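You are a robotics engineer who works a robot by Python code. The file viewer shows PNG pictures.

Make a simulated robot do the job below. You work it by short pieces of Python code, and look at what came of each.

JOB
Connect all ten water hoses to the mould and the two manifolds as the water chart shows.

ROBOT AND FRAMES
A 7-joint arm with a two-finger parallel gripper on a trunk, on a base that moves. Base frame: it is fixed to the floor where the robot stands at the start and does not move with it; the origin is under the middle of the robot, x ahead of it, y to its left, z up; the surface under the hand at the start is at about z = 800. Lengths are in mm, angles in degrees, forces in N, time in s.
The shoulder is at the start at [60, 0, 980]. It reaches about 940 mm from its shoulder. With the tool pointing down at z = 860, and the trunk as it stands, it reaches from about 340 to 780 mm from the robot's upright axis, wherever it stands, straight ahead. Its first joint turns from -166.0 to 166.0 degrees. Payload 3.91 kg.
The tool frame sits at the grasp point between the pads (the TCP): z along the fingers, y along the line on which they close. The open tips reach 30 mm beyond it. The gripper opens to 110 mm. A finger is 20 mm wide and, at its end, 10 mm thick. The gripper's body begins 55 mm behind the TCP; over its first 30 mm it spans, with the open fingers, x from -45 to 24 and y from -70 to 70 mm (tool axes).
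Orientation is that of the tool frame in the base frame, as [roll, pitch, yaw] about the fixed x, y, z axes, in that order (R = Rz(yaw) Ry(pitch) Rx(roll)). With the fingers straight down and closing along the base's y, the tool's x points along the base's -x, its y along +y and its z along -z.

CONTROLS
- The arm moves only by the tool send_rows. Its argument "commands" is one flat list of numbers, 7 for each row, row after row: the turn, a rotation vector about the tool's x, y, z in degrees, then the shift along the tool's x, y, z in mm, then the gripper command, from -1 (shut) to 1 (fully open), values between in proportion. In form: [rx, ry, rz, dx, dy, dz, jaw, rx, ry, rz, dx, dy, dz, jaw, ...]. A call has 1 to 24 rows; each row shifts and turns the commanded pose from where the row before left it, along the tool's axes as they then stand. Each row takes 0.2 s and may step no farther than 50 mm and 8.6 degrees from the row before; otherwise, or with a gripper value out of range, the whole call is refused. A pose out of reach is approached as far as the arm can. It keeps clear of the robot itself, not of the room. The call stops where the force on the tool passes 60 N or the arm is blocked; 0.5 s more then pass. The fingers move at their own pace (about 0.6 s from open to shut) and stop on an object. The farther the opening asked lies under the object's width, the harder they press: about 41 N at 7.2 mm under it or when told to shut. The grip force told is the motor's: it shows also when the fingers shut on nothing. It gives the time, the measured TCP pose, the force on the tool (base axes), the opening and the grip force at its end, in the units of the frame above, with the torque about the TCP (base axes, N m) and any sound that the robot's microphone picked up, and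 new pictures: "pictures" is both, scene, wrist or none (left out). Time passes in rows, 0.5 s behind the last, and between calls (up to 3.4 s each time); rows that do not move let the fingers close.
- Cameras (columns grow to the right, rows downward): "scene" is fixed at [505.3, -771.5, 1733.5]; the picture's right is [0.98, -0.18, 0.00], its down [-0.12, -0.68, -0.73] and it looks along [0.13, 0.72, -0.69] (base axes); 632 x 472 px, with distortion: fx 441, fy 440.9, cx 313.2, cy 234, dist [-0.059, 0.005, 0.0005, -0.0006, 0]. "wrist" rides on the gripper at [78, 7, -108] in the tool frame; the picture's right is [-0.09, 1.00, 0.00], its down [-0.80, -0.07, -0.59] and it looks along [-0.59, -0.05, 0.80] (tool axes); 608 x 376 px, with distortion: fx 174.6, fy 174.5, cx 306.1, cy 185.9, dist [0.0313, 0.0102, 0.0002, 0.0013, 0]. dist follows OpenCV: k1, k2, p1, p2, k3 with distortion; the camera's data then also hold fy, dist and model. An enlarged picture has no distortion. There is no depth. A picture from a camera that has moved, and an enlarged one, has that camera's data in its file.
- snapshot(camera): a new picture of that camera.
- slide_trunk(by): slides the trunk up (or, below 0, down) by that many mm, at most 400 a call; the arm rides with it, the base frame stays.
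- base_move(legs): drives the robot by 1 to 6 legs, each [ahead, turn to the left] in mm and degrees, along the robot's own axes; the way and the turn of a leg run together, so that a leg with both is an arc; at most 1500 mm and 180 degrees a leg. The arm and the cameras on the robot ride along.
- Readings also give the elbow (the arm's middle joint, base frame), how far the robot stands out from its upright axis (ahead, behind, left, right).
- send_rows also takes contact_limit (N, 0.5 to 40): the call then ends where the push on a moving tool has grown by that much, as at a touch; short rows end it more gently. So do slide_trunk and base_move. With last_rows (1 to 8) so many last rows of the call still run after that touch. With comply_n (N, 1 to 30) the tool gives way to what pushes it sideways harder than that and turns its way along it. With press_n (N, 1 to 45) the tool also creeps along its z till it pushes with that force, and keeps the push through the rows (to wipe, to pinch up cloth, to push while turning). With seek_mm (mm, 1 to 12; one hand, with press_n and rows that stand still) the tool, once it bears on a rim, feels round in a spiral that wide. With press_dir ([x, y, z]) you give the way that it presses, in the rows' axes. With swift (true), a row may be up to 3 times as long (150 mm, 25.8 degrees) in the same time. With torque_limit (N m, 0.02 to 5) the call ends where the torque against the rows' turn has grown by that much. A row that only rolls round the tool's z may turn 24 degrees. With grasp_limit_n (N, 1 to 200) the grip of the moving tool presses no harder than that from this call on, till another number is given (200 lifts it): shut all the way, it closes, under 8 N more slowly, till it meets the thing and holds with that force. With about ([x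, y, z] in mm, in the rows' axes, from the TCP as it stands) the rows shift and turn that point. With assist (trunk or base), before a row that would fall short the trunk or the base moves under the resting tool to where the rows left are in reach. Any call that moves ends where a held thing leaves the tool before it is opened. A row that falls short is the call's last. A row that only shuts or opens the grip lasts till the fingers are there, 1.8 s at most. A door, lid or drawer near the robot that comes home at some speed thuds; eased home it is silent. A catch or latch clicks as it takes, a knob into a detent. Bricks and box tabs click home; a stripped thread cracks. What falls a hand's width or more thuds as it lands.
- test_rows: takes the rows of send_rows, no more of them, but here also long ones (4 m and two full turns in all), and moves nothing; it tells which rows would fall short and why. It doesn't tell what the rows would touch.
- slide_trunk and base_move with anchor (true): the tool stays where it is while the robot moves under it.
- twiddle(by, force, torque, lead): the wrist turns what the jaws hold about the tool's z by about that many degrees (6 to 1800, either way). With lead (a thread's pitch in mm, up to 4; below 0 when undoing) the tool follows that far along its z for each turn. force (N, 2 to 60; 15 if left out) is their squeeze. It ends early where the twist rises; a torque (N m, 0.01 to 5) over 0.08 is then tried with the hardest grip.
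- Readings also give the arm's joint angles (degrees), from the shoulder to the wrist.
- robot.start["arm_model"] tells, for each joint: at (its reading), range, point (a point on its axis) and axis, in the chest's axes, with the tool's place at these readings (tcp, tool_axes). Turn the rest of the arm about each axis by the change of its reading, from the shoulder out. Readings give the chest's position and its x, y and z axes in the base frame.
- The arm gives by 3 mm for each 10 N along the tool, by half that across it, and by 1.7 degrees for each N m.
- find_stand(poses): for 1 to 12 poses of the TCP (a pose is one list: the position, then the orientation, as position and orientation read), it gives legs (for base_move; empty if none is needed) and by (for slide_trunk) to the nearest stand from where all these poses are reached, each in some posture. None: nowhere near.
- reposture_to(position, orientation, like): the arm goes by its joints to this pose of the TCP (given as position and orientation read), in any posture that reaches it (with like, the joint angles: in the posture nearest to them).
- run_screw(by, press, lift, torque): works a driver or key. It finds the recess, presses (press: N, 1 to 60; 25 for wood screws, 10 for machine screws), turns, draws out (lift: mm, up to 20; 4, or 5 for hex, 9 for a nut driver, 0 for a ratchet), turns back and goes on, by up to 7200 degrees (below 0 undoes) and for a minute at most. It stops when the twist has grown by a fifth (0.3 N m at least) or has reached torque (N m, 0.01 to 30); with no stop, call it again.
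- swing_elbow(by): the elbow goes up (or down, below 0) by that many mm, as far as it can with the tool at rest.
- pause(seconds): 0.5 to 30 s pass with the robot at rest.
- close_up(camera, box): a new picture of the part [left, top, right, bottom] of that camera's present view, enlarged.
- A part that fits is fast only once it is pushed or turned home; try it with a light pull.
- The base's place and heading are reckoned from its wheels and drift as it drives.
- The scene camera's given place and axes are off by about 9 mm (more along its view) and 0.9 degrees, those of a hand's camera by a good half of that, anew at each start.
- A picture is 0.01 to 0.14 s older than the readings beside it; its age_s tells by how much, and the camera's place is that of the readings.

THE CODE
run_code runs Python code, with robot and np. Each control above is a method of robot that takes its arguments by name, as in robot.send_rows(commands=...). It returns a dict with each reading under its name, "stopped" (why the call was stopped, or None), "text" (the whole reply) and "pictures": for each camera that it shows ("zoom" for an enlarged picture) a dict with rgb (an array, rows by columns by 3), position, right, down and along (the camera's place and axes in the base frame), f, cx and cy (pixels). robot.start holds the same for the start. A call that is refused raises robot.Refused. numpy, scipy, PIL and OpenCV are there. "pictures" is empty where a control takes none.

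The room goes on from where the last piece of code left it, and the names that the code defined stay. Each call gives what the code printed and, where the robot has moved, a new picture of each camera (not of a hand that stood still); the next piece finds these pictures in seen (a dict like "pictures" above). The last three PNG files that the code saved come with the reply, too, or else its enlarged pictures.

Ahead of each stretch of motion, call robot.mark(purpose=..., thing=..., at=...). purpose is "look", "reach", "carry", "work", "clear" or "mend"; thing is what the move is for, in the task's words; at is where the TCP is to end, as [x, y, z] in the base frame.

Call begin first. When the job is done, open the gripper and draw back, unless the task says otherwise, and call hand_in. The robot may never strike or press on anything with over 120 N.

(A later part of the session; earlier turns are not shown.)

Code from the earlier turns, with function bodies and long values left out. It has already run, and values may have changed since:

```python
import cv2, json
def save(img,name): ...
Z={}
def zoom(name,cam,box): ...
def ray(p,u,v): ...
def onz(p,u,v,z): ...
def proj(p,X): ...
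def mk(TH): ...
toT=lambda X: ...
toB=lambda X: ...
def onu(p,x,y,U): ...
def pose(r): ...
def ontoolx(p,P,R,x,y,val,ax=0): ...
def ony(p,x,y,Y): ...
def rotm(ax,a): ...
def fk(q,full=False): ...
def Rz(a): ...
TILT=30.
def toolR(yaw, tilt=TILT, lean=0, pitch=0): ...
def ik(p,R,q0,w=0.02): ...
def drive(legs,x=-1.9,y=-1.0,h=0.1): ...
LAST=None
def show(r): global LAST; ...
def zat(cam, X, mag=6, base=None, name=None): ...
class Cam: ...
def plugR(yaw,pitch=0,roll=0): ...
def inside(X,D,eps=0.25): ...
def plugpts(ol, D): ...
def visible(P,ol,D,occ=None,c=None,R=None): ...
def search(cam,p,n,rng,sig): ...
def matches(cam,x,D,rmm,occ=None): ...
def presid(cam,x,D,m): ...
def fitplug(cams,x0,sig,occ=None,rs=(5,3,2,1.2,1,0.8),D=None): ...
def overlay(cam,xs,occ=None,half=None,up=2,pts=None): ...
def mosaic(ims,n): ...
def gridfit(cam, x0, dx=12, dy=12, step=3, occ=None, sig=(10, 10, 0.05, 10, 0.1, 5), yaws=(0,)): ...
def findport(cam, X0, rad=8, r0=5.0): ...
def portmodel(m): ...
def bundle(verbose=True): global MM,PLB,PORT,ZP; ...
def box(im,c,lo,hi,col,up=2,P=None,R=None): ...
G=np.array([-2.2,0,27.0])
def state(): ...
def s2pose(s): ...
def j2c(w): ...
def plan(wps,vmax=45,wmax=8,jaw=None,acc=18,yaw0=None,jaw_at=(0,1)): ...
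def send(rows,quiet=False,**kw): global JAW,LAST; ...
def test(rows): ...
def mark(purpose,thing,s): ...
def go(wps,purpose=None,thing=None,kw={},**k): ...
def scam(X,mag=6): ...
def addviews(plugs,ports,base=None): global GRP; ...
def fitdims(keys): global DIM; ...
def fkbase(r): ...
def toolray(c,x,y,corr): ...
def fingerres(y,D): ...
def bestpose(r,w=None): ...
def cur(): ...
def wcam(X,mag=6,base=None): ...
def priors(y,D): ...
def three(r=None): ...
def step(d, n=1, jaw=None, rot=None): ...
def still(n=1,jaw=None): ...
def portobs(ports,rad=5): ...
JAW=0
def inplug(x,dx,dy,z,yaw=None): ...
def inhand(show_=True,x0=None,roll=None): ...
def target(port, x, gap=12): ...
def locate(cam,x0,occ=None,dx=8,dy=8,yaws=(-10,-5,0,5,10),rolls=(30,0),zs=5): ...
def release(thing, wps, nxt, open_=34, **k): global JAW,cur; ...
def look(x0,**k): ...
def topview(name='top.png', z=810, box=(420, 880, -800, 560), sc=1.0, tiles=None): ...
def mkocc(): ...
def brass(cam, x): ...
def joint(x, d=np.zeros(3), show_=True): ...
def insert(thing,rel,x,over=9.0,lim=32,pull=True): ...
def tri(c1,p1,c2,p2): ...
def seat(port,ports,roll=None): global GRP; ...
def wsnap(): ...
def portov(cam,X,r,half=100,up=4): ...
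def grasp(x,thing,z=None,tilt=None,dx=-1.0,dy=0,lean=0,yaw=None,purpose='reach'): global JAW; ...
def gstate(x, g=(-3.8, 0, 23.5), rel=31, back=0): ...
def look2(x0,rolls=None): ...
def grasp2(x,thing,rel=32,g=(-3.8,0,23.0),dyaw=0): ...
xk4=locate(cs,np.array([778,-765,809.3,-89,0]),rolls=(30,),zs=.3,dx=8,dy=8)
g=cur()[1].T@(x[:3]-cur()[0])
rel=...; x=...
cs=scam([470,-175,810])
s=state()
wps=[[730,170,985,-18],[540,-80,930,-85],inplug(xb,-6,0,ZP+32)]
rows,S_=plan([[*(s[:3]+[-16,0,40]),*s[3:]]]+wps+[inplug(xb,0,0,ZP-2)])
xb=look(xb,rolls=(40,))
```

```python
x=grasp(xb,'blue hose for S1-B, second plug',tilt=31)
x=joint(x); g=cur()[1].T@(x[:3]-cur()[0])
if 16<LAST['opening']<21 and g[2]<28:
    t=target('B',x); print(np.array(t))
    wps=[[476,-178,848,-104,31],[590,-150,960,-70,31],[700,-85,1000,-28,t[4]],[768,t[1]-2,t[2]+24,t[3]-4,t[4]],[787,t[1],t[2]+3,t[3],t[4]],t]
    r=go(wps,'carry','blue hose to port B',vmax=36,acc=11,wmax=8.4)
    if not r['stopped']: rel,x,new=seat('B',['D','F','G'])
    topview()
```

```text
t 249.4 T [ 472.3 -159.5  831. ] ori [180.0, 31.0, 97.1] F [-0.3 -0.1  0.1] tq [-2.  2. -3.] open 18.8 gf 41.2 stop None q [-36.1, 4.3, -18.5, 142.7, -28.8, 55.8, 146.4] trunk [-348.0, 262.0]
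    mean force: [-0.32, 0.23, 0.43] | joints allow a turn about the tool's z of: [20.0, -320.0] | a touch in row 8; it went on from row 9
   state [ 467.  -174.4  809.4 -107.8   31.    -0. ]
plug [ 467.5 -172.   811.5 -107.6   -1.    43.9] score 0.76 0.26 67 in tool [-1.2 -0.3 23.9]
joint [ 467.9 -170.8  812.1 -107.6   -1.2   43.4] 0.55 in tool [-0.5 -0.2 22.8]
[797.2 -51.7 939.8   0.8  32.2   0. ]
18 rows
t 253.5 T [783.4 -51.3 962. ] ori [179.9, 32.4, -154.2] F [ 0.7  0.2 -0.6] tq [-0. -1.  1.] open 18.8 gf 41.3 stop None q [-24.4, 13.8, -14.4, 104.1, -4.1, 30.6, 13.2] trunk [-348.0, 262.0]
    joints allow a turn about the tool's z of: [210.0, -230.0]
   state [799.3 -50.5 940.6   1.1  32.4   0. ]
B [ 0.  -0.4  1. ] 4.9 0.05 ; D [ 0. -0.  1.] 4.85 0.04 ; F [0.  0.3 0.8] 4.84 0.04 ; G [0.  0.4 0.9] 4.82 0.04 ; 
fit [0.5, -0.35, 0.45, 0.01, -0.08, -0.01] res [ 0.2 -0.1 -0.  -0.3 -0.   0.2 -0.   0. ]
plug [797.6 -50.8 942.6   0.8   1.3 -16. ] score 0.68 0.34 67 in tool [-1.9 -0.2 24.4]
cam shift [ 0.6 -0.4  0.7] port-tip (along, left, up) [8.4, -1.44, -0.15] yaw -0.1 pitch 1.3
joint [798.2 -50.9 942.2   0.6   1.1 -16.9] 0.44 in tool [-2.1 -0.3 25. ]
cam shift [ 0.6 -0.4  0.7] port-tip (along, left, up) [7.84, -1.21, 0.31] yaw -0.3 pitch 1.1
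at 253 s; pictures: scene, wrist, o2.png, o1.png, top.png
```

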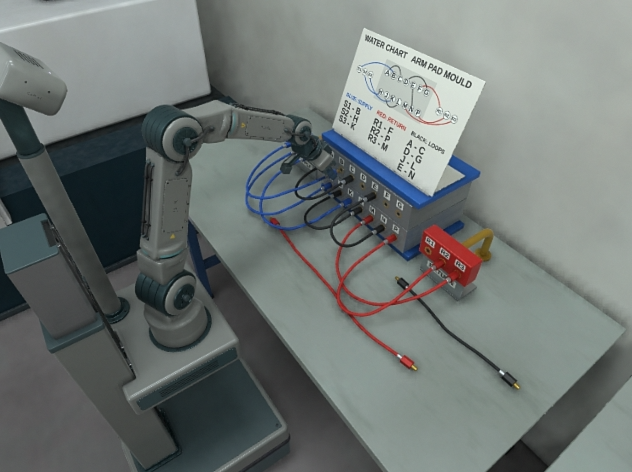

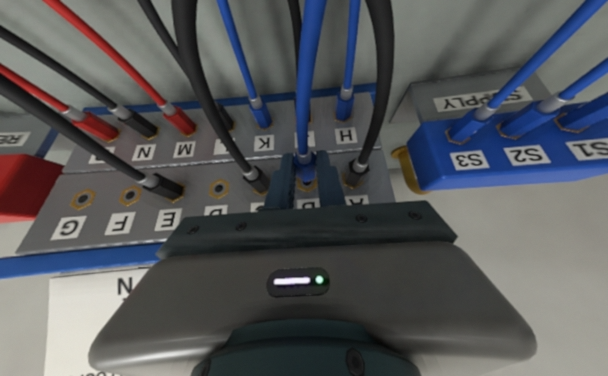

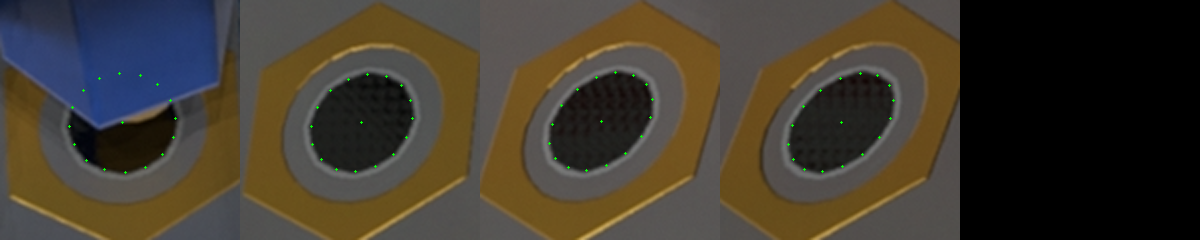

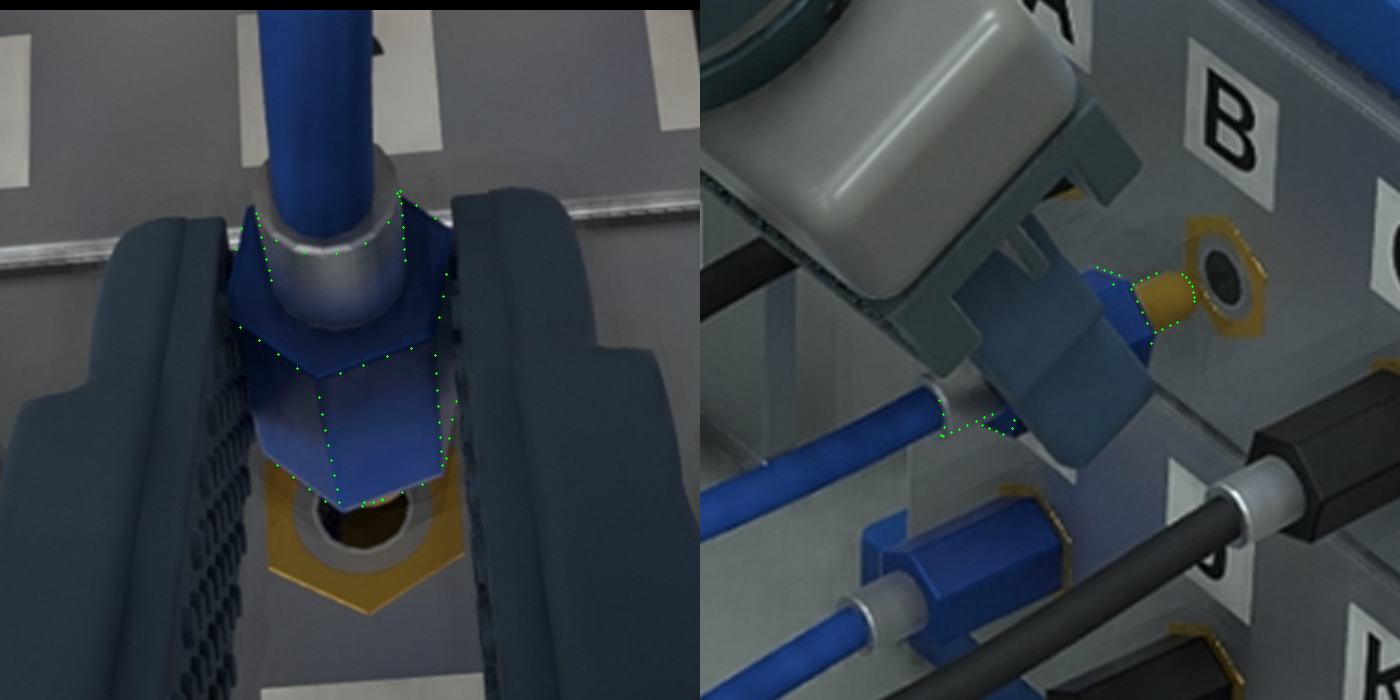

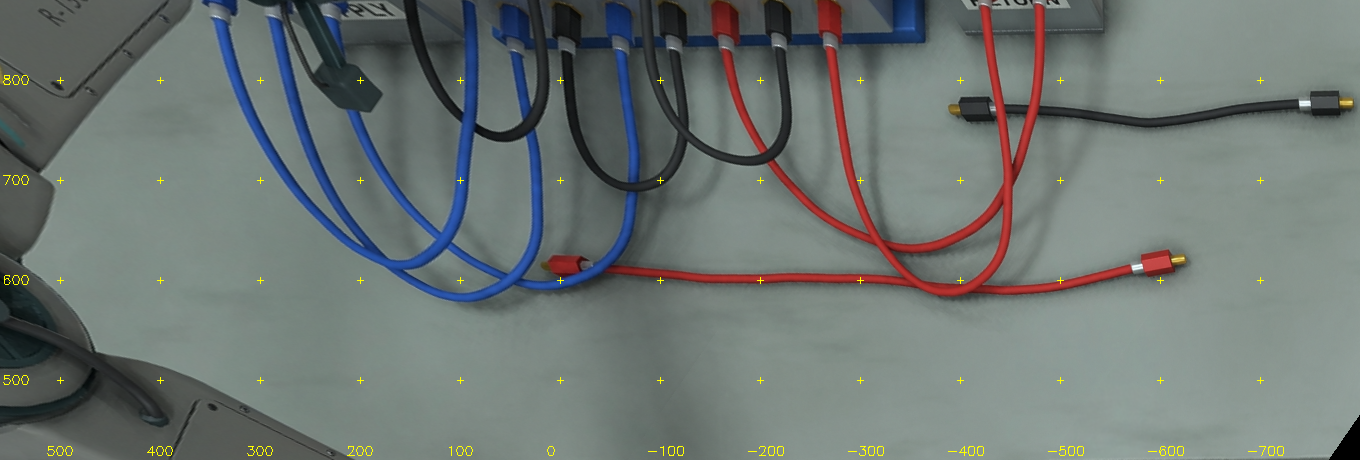

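```python
ok=insert('blue hose into port B',rel,x)
print(LAST['robot x, y, heading'],toT(LAST['robot x, y, heading'][:2]+[0]))
bu,bv=toT(LAST['robot x, y, heading'][:2]+[0])[:2]
for du,dv,hd,tz in [(0,0,0,-80),(0,0,0,0),(25,0,0,-80),(30,0,0,-80),(15,-118,0,-80),(0,-80,0,-80)]:
    for tilt,lean in ((32,0),(36,0),(40,0)):
        P,R=s2pose(np.array([*xk4[:2],ZP,xk4[3],tilt,lean])); p=P-[bu+du,bv+dv,980+tz]
        wr=np.linalg.norm(p-R[:,2]*205-[60,0,0]); print(du,dv,tz,tilt,round(wr,1))
```

```text
t 255.4 T [804.1 -51.8 963.4] ori [179.9, 31.5, -154.0] F [-19.7   1.    1.7] tq [ 4. 39.  6.] open 18.8 gf 41.3 stop None q [-24.5, 17.5, -16.4, 98.9, 0.5, 33.3, 8.7] trunk [-348.0, 262.0]
    joints allow a turn about the tool's z of: [210.0, -230.0] | heard: snap
   state [820.2 -51.4 941.6   1.2  31.4   0.1]
advance 20.8 of 21.8 snap True
t 256.4 T [804.1 -52.8 960.7] ori [179.9, 33.0, -154.1] F [11.   0.7  1.5] tq [  4. -20.   4.] open 18.8 gf 41.0 stop None q [-25.6, 16.4, -17.0, 101.0, -0.7, 30.6, 10.1] trunk [-348.0, 262.0]
    mean force: [9.19, 6.06, 0.84] | joints allow a turn about the tool's z of: [210.0, -230.0]
   state [820.2 -51.9 940.3   1.1  33.    0.1]
pull: moved 0.0 force 10.9
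[217.4, -63.9, 24.8] [ 170.5 -149.2    0. ]
0 0 -80 32 741.0
0 0 -80 36 730.7
0 0 -80 40 721.1
0 0 0 32 733.9
0 0 0 36 724.6
0 0 0 40 716.0
25 0 -80 32 722.8
25 0 -80 36 712.3
25 0 -80 40 702.4
30 0 -80 32 719.2
30 0 -80 36 708.7
30 0 -80 40 698.7
15 -118 -80 32 656.4
15 -118 -80 36 647.3
15 -118 -80 40 638.7
0 -80 -80 32 690.5
0 -80 -80 36 681.1
0 -80 -80 40 672.2
at 256 s; pictures: scene, wrist
```

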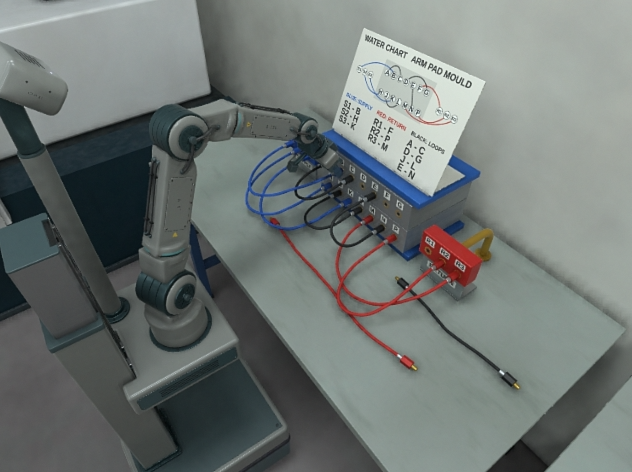

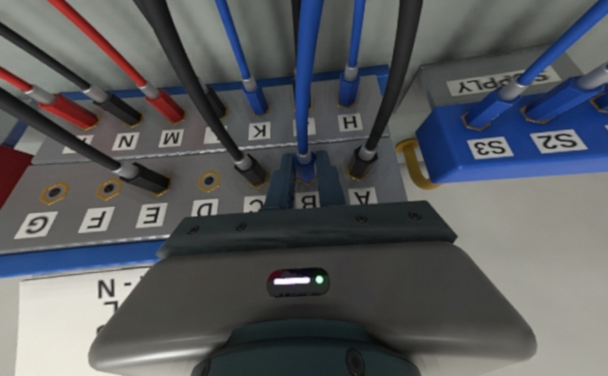

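```python
s=state(); YK=xk4[3]+5
wps=[[755,-150,1005,-10,33],[735,-520,985,-58,36],[758,-715,905,-80,38],[*inplug(xk4,-8,0,ZP+35,YK),38]]
rows,S_=plan([[*(s[:3]+[-16,0,40]),*s[3:]]]+wps+[[*inplug(xk4,1,0,ZP-2,YK),38]]); rt=test(rows); print(len(rows))
if 'every row is in reach' in rt['text'] and len(rows)<=24:
    release('blue hose at B',wps,'black hose for D-G, first plug',open_=36)
    xb=look(xk4,rolls=(30,))
```

```text
test 21 every row is in reach
21
20 rows
t 261.5 T [ 776.4 -738.5  865.8] ori [-179.5, 37.9, 121.1] F [ 0.6 -1.3 -0.3] tq [-2.  2.  2.] open 35.7 gf 0.1 stop None q [30.7, 66.0, -37.4, 35.8, 9.5, 54.1, 41.4] trunk [-348.0, 262.0]
    joints allow a turn about the tool's z of: [140.0, -230.0]
   state [ 778.1 -757.3  846.2  -84.1   37.9   -0.4]
located [ 777.5 -765.7  808.2  -89.1   -0.4   31. ] score 0.72
at 262 s; pictures: scene, wrist, o2.png
```

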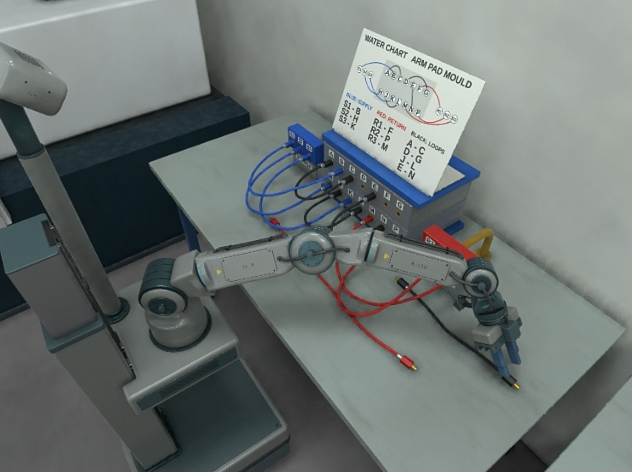

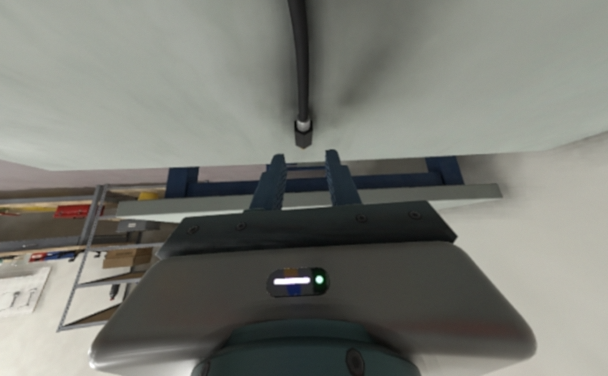

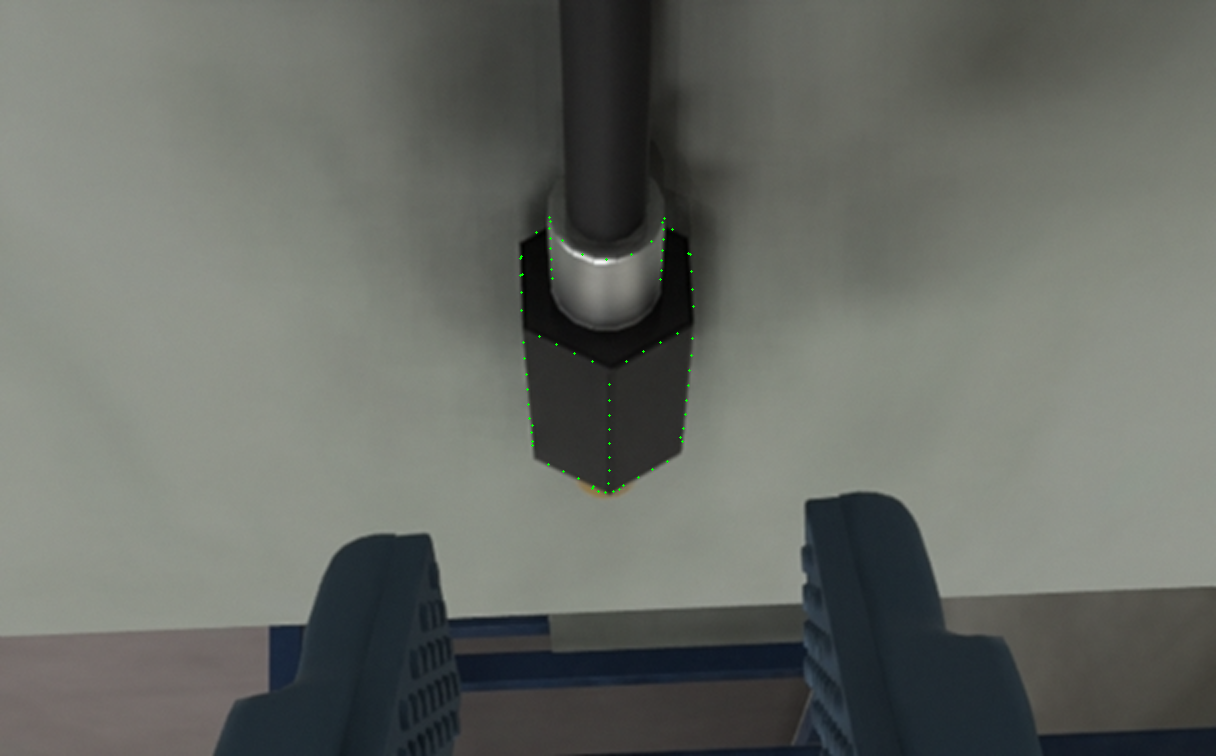

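```python
x=grasp(xb,'black hose for D-G, first plug',tilt=38,dx=1.0,yaw=-85.5,z=ZP-2.5)
x=joint(x); g=cur()[1].T@(x[:3]-cur()[0])
wps=[[745,-772,848,-88,38],[610,-825,905,-100,38],[565,-790,1060,-95,38],[570,-660,1175,-80,38]]
rows,S_=plan(wps,vmax=40,acc=10); rt=test(rows)
if 16<LAST['opening']<21 and g[2]<28.5 and 'every row is in reach' in rt['text']:
    r=go(wps,'carry','black hose to port D',vmax=40,acc=10)
```

```text
t 264.8 T [ 775.5 -746.9  830.2] ori [180.0, 38.3, 119.7] F [-0.4 -0.2  1.3] tq [-3.  1. -1.] open 19.0 gf 41.1 stop None q [31.1, 69.0, -37.6, 36.0, 9.5, 51.1, 43.8] trunk [-347.0, 263.0]
    mean force: [-0.03, 0.13, 0.98] | joints allow a turn about the tool's z of: [140.0, -230.0] | a touch in row 9; it went on from row 10
   state [ 776.8 -765.8  810.6  -85.2   38.2   -0. ]
plug [ 776.2 -763.7  809.6  -84.8   -0.5   30.7] score 0.7 0.62 74 in tool [ 0.1 -0.4 26.4]
joint [ 776.4 -765.   809.3  -84.3    0.1   31.1] 0.57 in tool [-0.8 -0.3 27.5]
test 17 every row is in reach
17 rows
t 267.0 T [ 600.1 -807.7  947.2] ori [179.5, 37.8, 104.7] F [-0.6  0.2 -0.2] tq [-4.  2.  2.] open 0.0 gf 32.0 stop stopped in row 9: the held thing left the tool; the commanded pose is now the measured one q [37.7, 53.0, -40.6, 50.7, 8.2, 53.7, 40.5] trunk [-347.0, 263.0]
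    joints allow a turn about the tool's z of: [150.0, -230.0] | stopped in row 9: the held thing left the tool; the commanded pose is now the measured one
   state [ 596.7 -825.5  927.4  -99.8   37.8    0.4]
at 267 s; pictures: scene, wrist, o1.png
```

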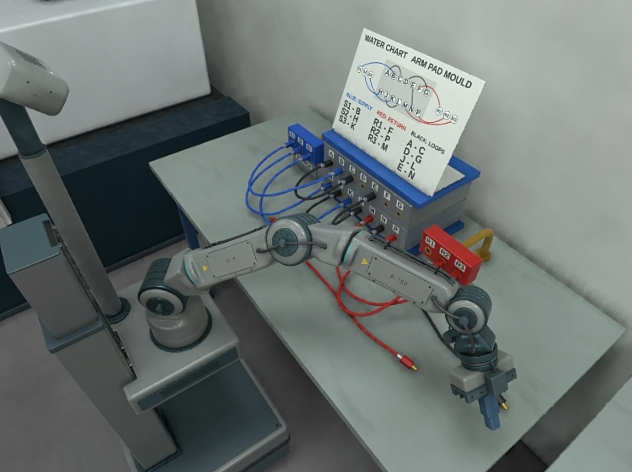

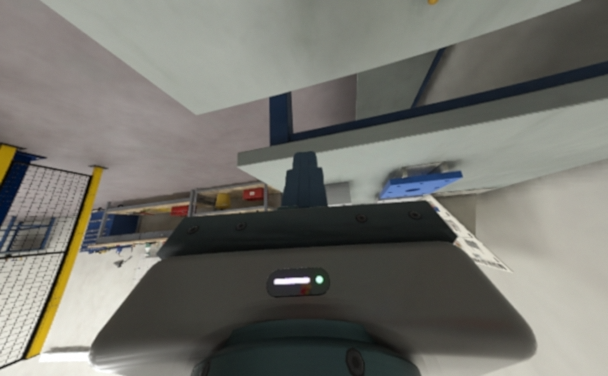

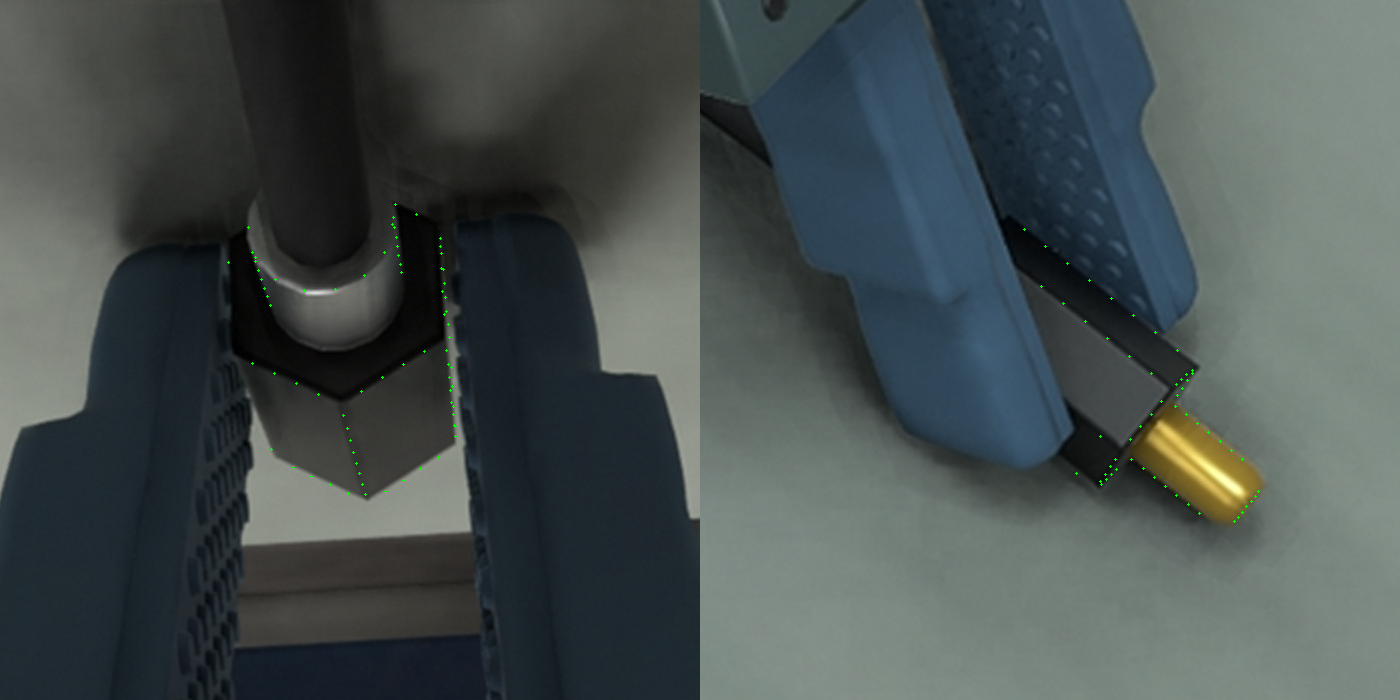

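```python
wsnap(); z=zoom('s','scene',[400,290,560,440]); z2=zoom('s2','scene',[470,375,540,428]); zoom('w','wrist',[340,0,520,110])
print(LAST['text'].split('\n')[-3:])
```

```text
['chest position: [218.9, -64.5, 902.3]', 'chest axes: [[0.9069, 0.4212, 0.0002], [-0.4212, 0.9069, 0.0001], [-0.0002, -0.0002, 1.0]]', 'stopped in row 9: the held thing left the tool; the commanded pose is now the measured one']
at 267 s; pictures: s.png, s2.png, w.png
```

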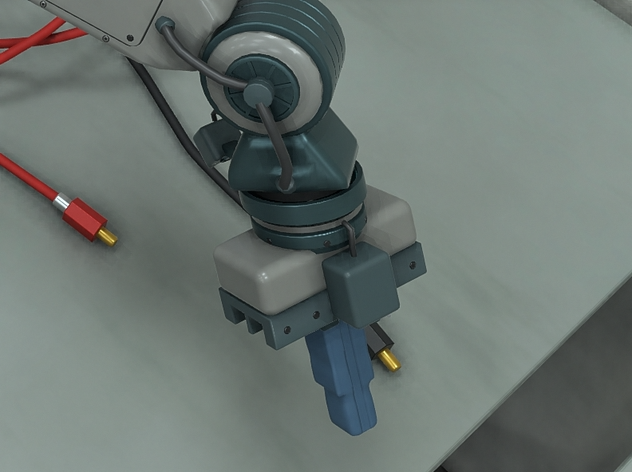

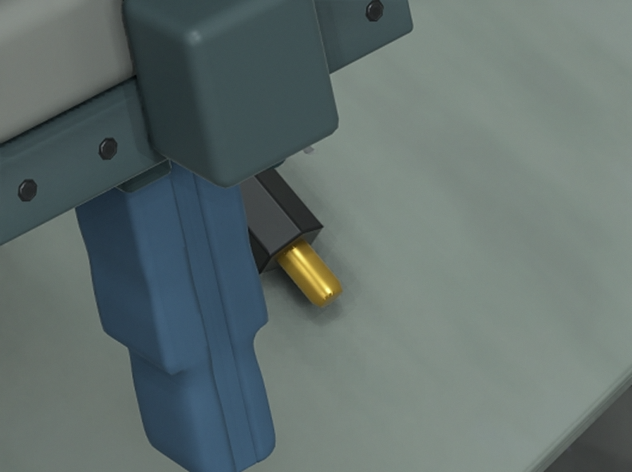

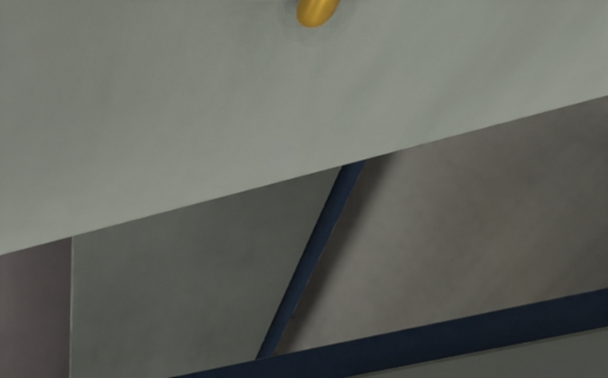

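```python
c=Cam(Z['s2'],'scene'); a=c.on(330,298,ZP); b=c.on(290,250,ZP); print(a,b,np.degrees(np.arctan2(*(a-b)[[1,0]])))
d=(a-b)/np.linalg.norm(a-b); xb=locate(c,np.r_[a-d*27,-97,0],mkocc(),rolls=(30,0),zs=.3,dx=5,dy=5); save(overlay(c,[xb],mkocc()),'o1.png')
z=zoom('e','scene',[170,270,350,440]); c=Cam(z,'scene')
im=cv2.resize(c.rgb,None,fx=2,fy=2,interpolation=cv2.INTER_CUBIC)
for U,zz,col in ((412,800,(255,0,0)),(373,740,(0,255,0))):
    for q in c.p(np.array([[U-(v+150)*(0.0165 if zz==800 else 0),v,zz] for v in np.arange(-500,50,20)])): cv2.circle(im,tuple(int(k) for k in q*2+.5),2,col,-1)
save(im,'o2.png')
for du in (0,20,28):
    for tilt in (26,28,30,33):
        P,R=s2pose(np.array([*xb[:2],ZP,xb[3],tilt,0])); p=P-[bu+du,bv,900]; print(du,tilt,round(np.linalg.norm(p-R[:,2]*205-[60,0,0]),1),end=' | ')
    print()
```

```text
[ 716.5 -807.6  809.3] [ 718.4 -793.8  809.3] -98.208089729784
located [ 720.4 -780.   809.2  -98.2    0.4   31.3] score 0.35
0 26 739.9 | 0 28 734.9 | 0 30 730.1 | 0 33 723.1 | 
20 26 726.4 | 20 28 721.3 | 20 30 716.4 | 20 33 709.1 | 
28 26 721.1 | 28 28 716.0 | 28 30 711.0 | 28 33 703.7 |
at 267 s; pictures: o1.png, e.png, o2.png
```

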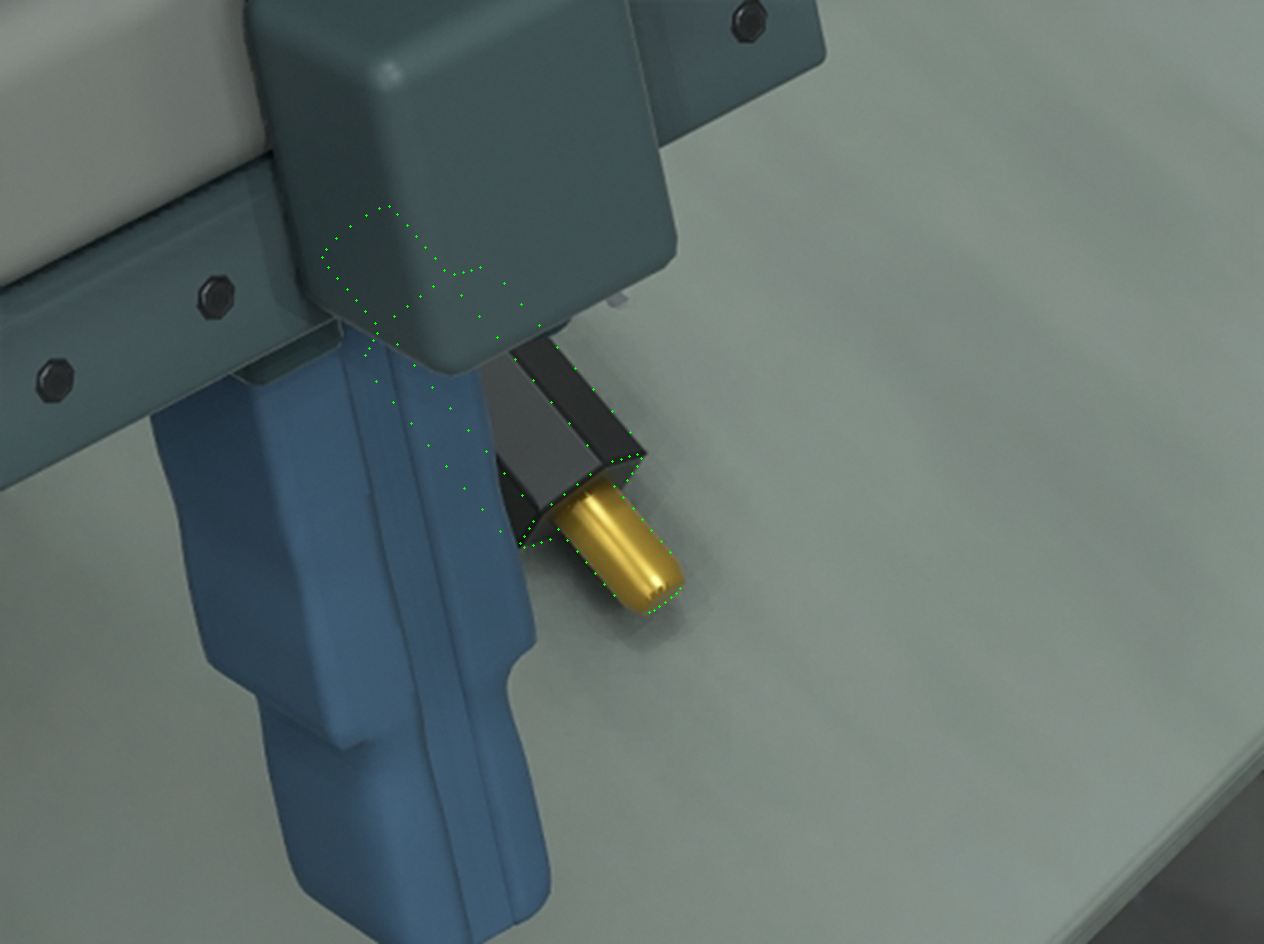

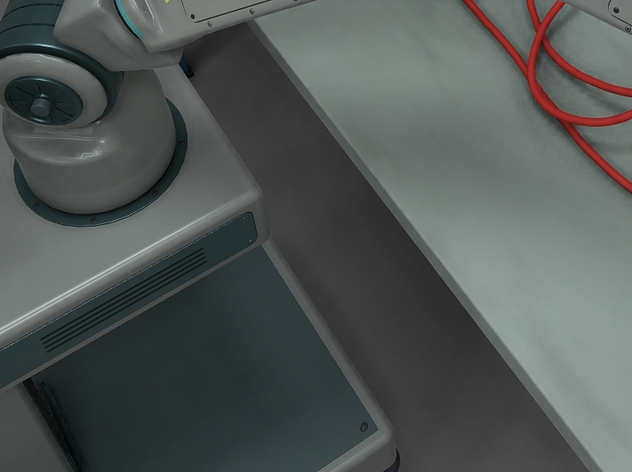

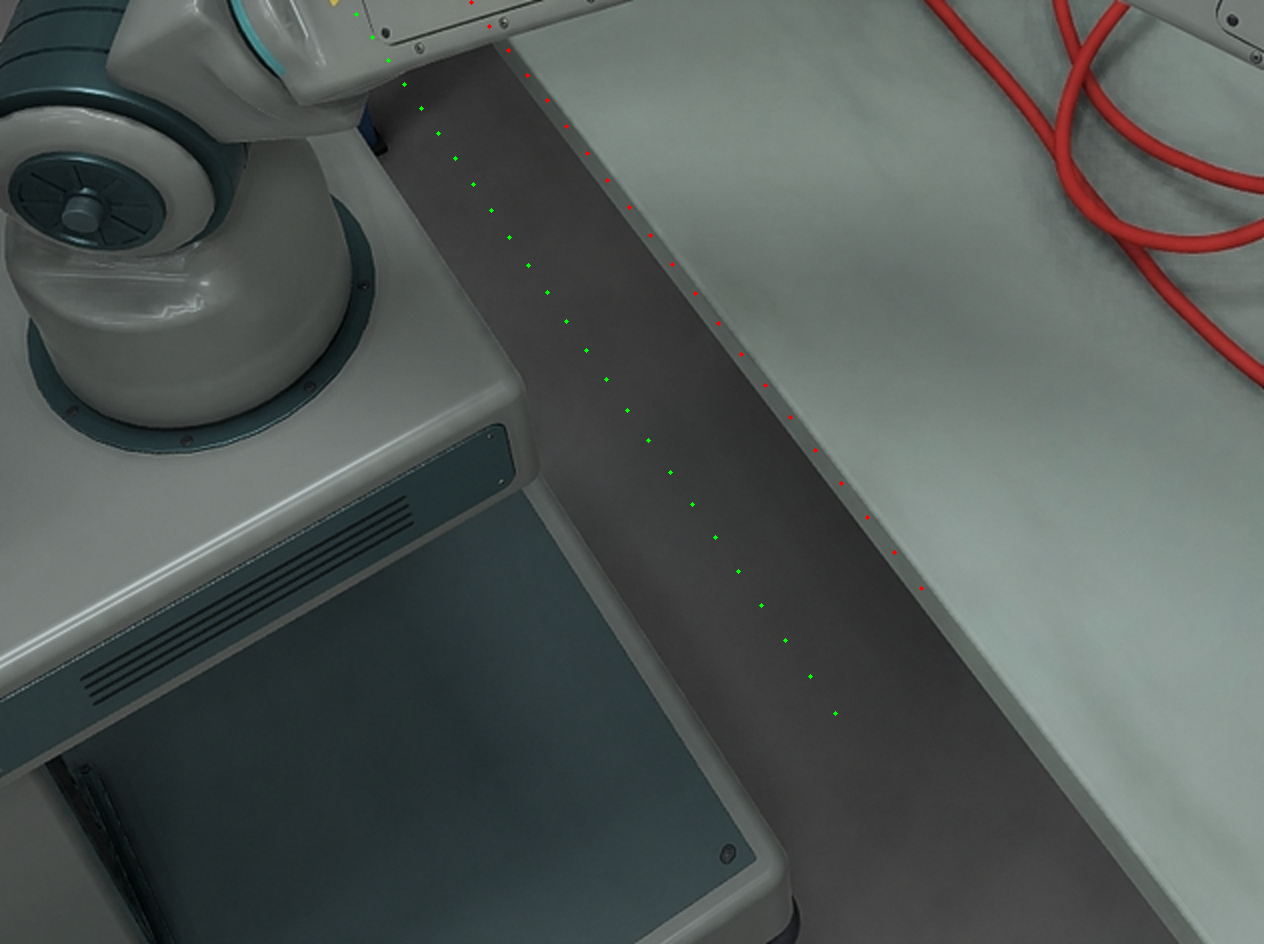

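```python
import inspect
print(state(), xb)
topview()
```

```text
[ 596.7 -825.5  927.4  -99.8   37.8    0.4] [ 720.4 -780.   809.2  -98.2    0.4   31.3]
at 267 s; pictures: top.png
```

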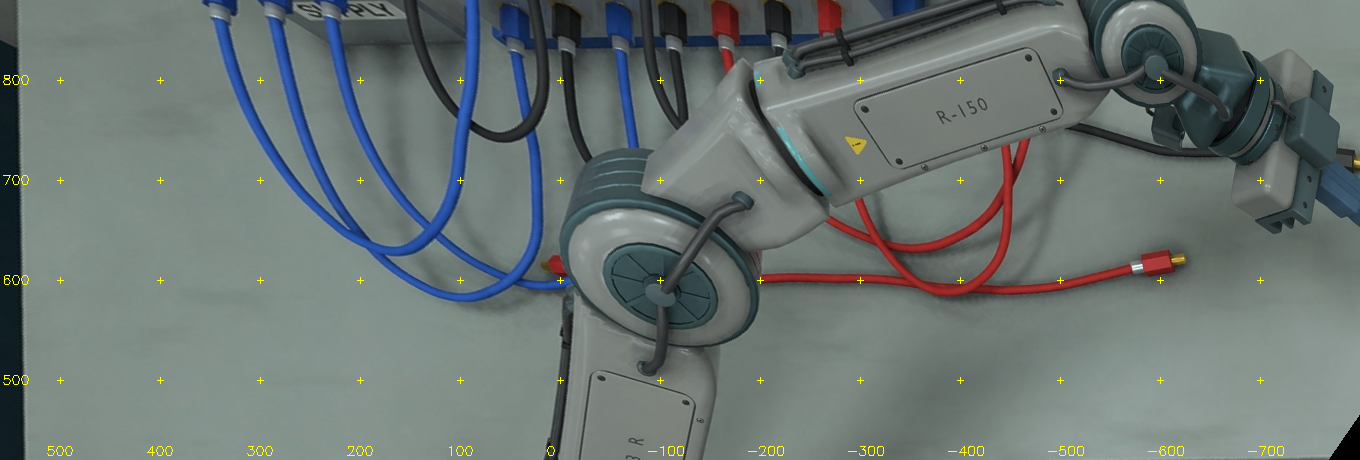

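```python
print(G, TILT, JAW)
r=robot.snapshot(camera='scene')
from PIL import Image
Image.fromarray(r['pictures']['scene']['rgb']).resize((1264,944)).save('s.png')
r=robot.snapshot(camera='wrist')
Image.fromarray(r['pictures']['wrist']['rgb']).resize((1216,752)).save('w.png')
print(LAST['text'])
```

```text
[-2.2  0.  27. ] 30.0 0.0
t: 267.0
position: [883.5, -481.5, 947.2]
orientation: [179.5, 37.8, 104.7]
contact_force: [-0.6, -0.1, -0.2]
ft_torque: [-0.04, 0.0, 0.02]
opening: 0.0
gripper_force: 32.0
joint angles: [37.7, 53.0, -40.6, 50.7, 8.2, 53.7, 40.5]
elbow: [576.5, -134.8, 1108.0]
joints allow a turn about the tool's z of: [150.0, -230.0]
trunk travel left (down, up): [-347.0, 263.0]
robot x, y, heading: [217.3, -64.0, 24.8]
stands out: [505.0, 256.0, 258.0, 685.0]
chest position: [218.9, -64.5, 902.3]
chest axes: [[0.9069, 0.4212, 0.0002], [-0.4212, 0.9069, 0.0001], [-0.0002, -0.0002, 1.0]]
stopped in row 9: the held thing left the tool; the commanded pose is now the measured one
at 267 s; pictures: s.png, w.png
```

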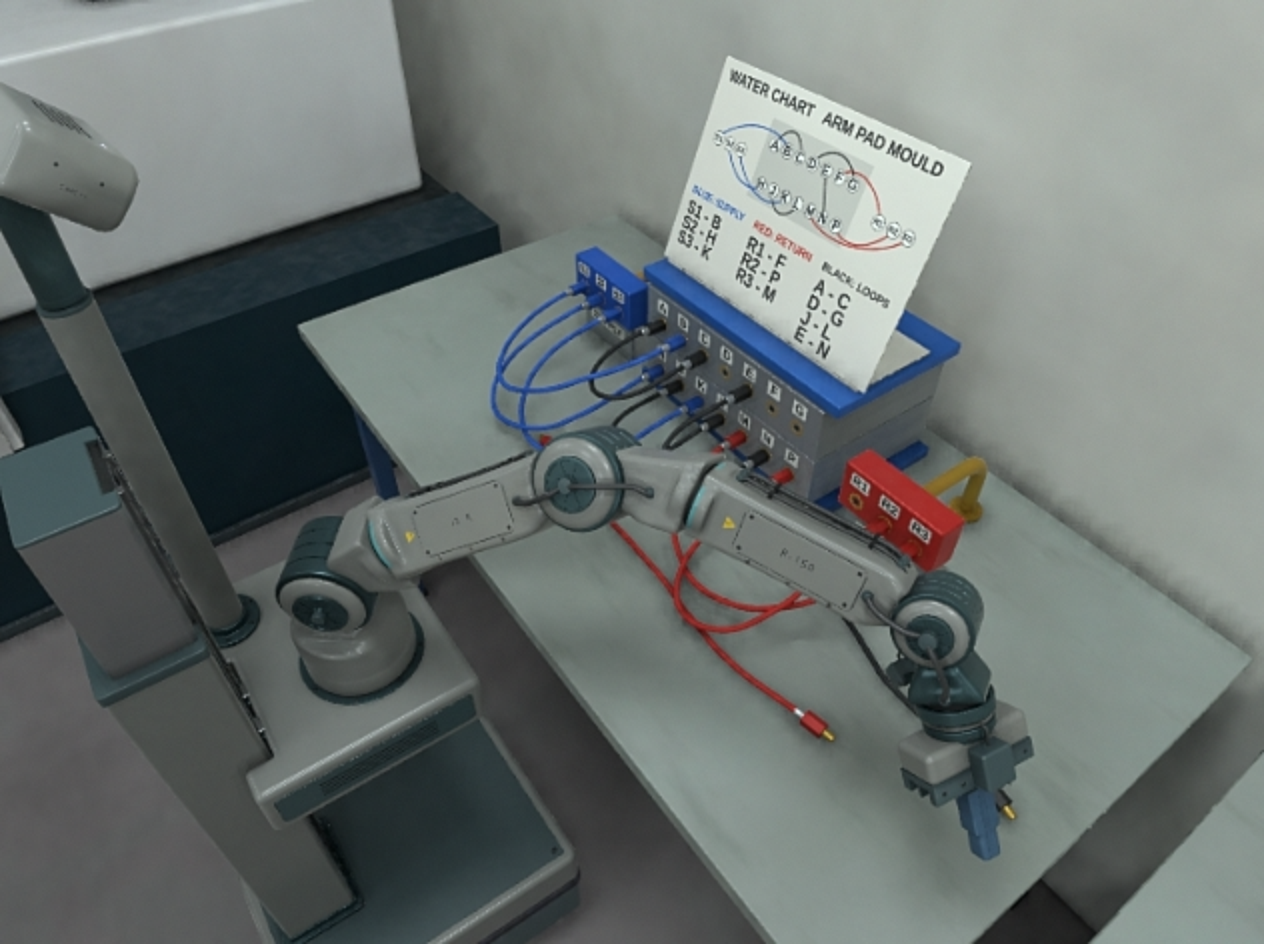

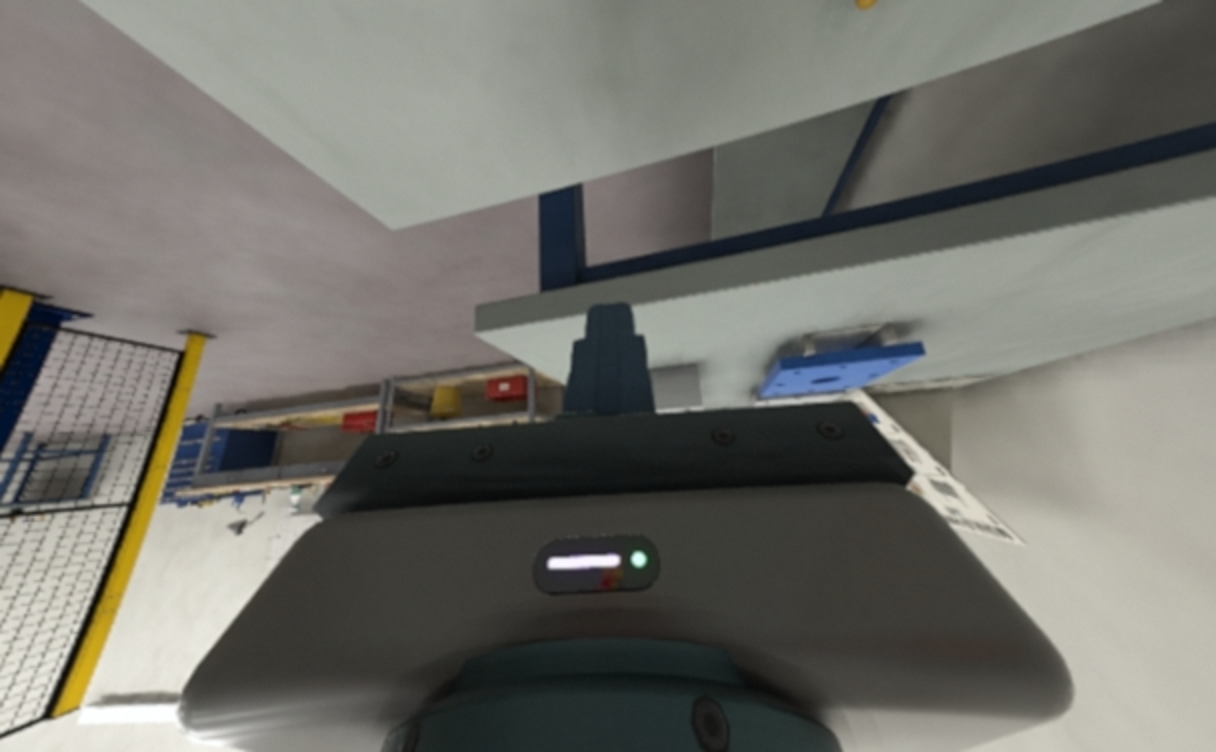

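```python
s=state()
mark('mend','black hose D-G: plug that slipped',[s[0]+35,*s[1:]])
r=robot.base_move(legs=[[35,0]]); show(r); print(state())
pre=[*inplug(xb,-6,0,ZP+34),27,0]
rows,S_=plan([[690,-790,875,xb[3],29],pre],jaw=35,jaw_at=(0,.6),vmax=35)
test(rows)
t=[*inplug(xb,-1,0,ZP-3),27,0]
rows2,_=plan([[690,-790,875,xb[3],29],pre,t],jaw=35); test(rows2)
```

```text
t 268.1 T [ 635.9 -808.5  946.8] ori [179.5, 37.9, 104.9] F [ 0.1 -0.4 -0.1] tq [-1. -2.  0.] open 0.0 gf 32.0 stop None q [37.8, 53.1, -40.5, 50.6, 8.2, 53.8, 40.5] trunk [-347.0, 263.0]
[ 633.1 -825.3  927.5  -99.7   37.8    0.4]
test 5 every row is in reach
test 6 every row is in reach
at 268 s; pictures: scene, wrist
```

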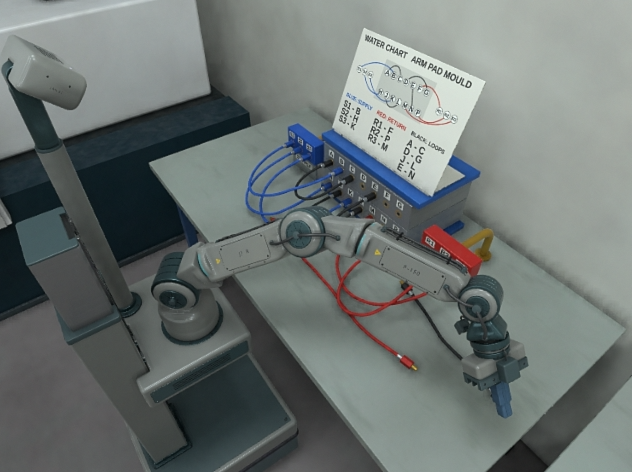

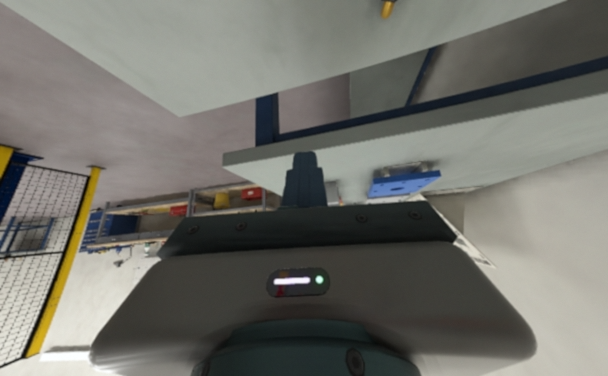

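```python
r=go([[695,-788,875,xb[3],29],pre],'mend','black hose D-G: plug that slipped',jaw=35,jaw_at=(0,.6),vmax=35)
xk=look(xb,rolls=(0,30)); print(xk)
```

```text
5 rows
t 269.5 T [ 724.8 -760.8  865.9] ori [-179.9, 27.1, 106.5] F [ 0.5 -0.6 -0.2] tq [-1. -2.  1.] open 35.1 gf 0.0 stop None q [37.3, 63.3, -35.1, 37.6, 11.9, 64.9, 45.6] trunk [-347.0, 263.0]
    joints allow a turn about the tool's z of: [130.0, -230.0]
   state [ 722.5 -774.4  842.2  -98.4   27.1   -0.1]
located [ 721.3 -780.   808.8  -98.4    0.    31. ] score 0.75
[ 721.3 -780.   808.8  -98.4    0.    31. ]
at 270 s; pictures: scene, wrist, o2.png
```

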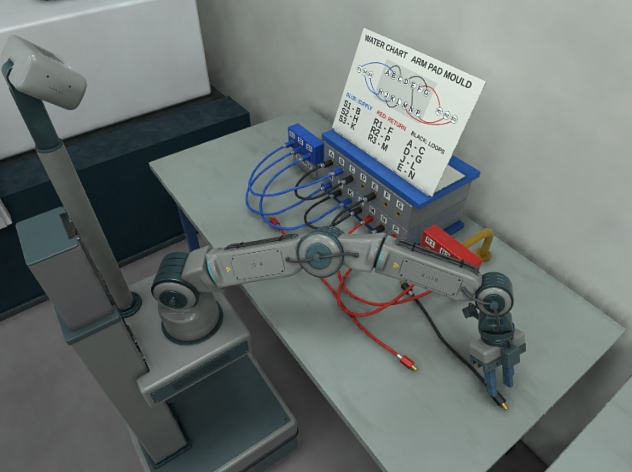

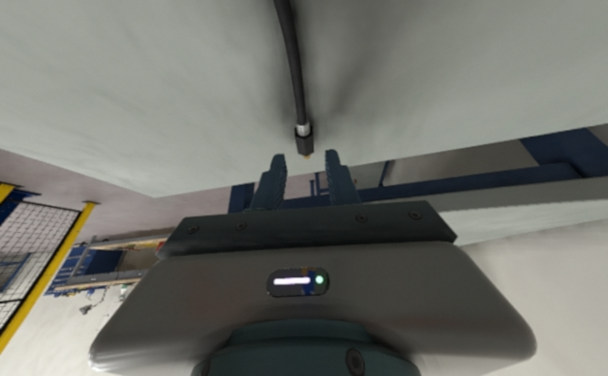

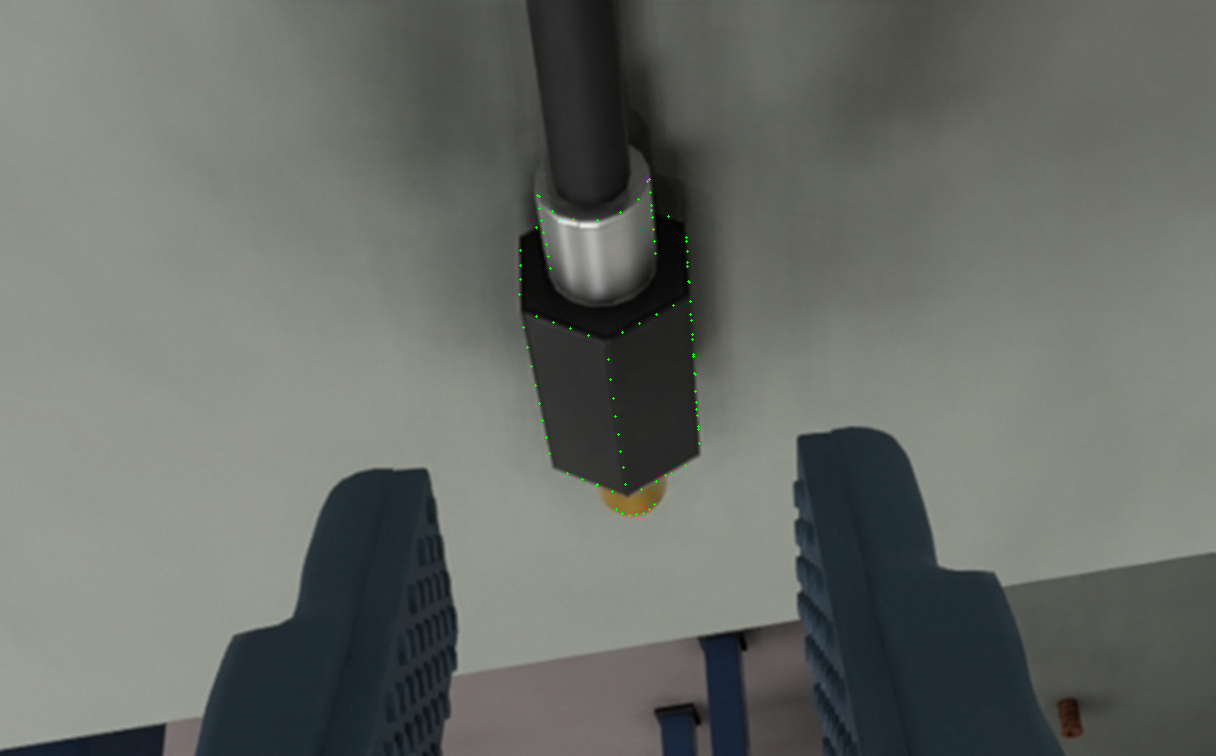

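```python
x=grasp(xk,'black hose D-G: plug that slipped',tilt=27,purpose='mend'); x=joint(x)
```

```text
t 272.5 T [ 721.6 -764.2  831.5] ori [179.8, 26.7, 106.5] F [ 0.1 -0.8  1.7] tq [ 3.  3. -1.] open 19.0 gf 41.7 stop None q [37.3, 64.6, -34.4, 40.4, 12.3, 61.0, 45.6] trunk [-347.0, 263.0]
    mean force: [0.02, 0.19, 0.68] | joints allow a turn about the tool's z of: [130.0, -230.0] | a touch in row 9; it went on from row 10
   state [ 720.1 -777.6  808.8  -98.3   26.7    0.1]
plug [ 720.  -776.6  811.2  -98.5   -1.3   30.9] score 0.73 0.29 78 in tool [-2.4 -0.3 24.4]
joint [ 719.7 -779.3  810.   -97.8    0.    30.6] 0.61 in tool [-4.3 -0.2 26.7]
at 273 s; pictures: scene, wrist, o1.png
```

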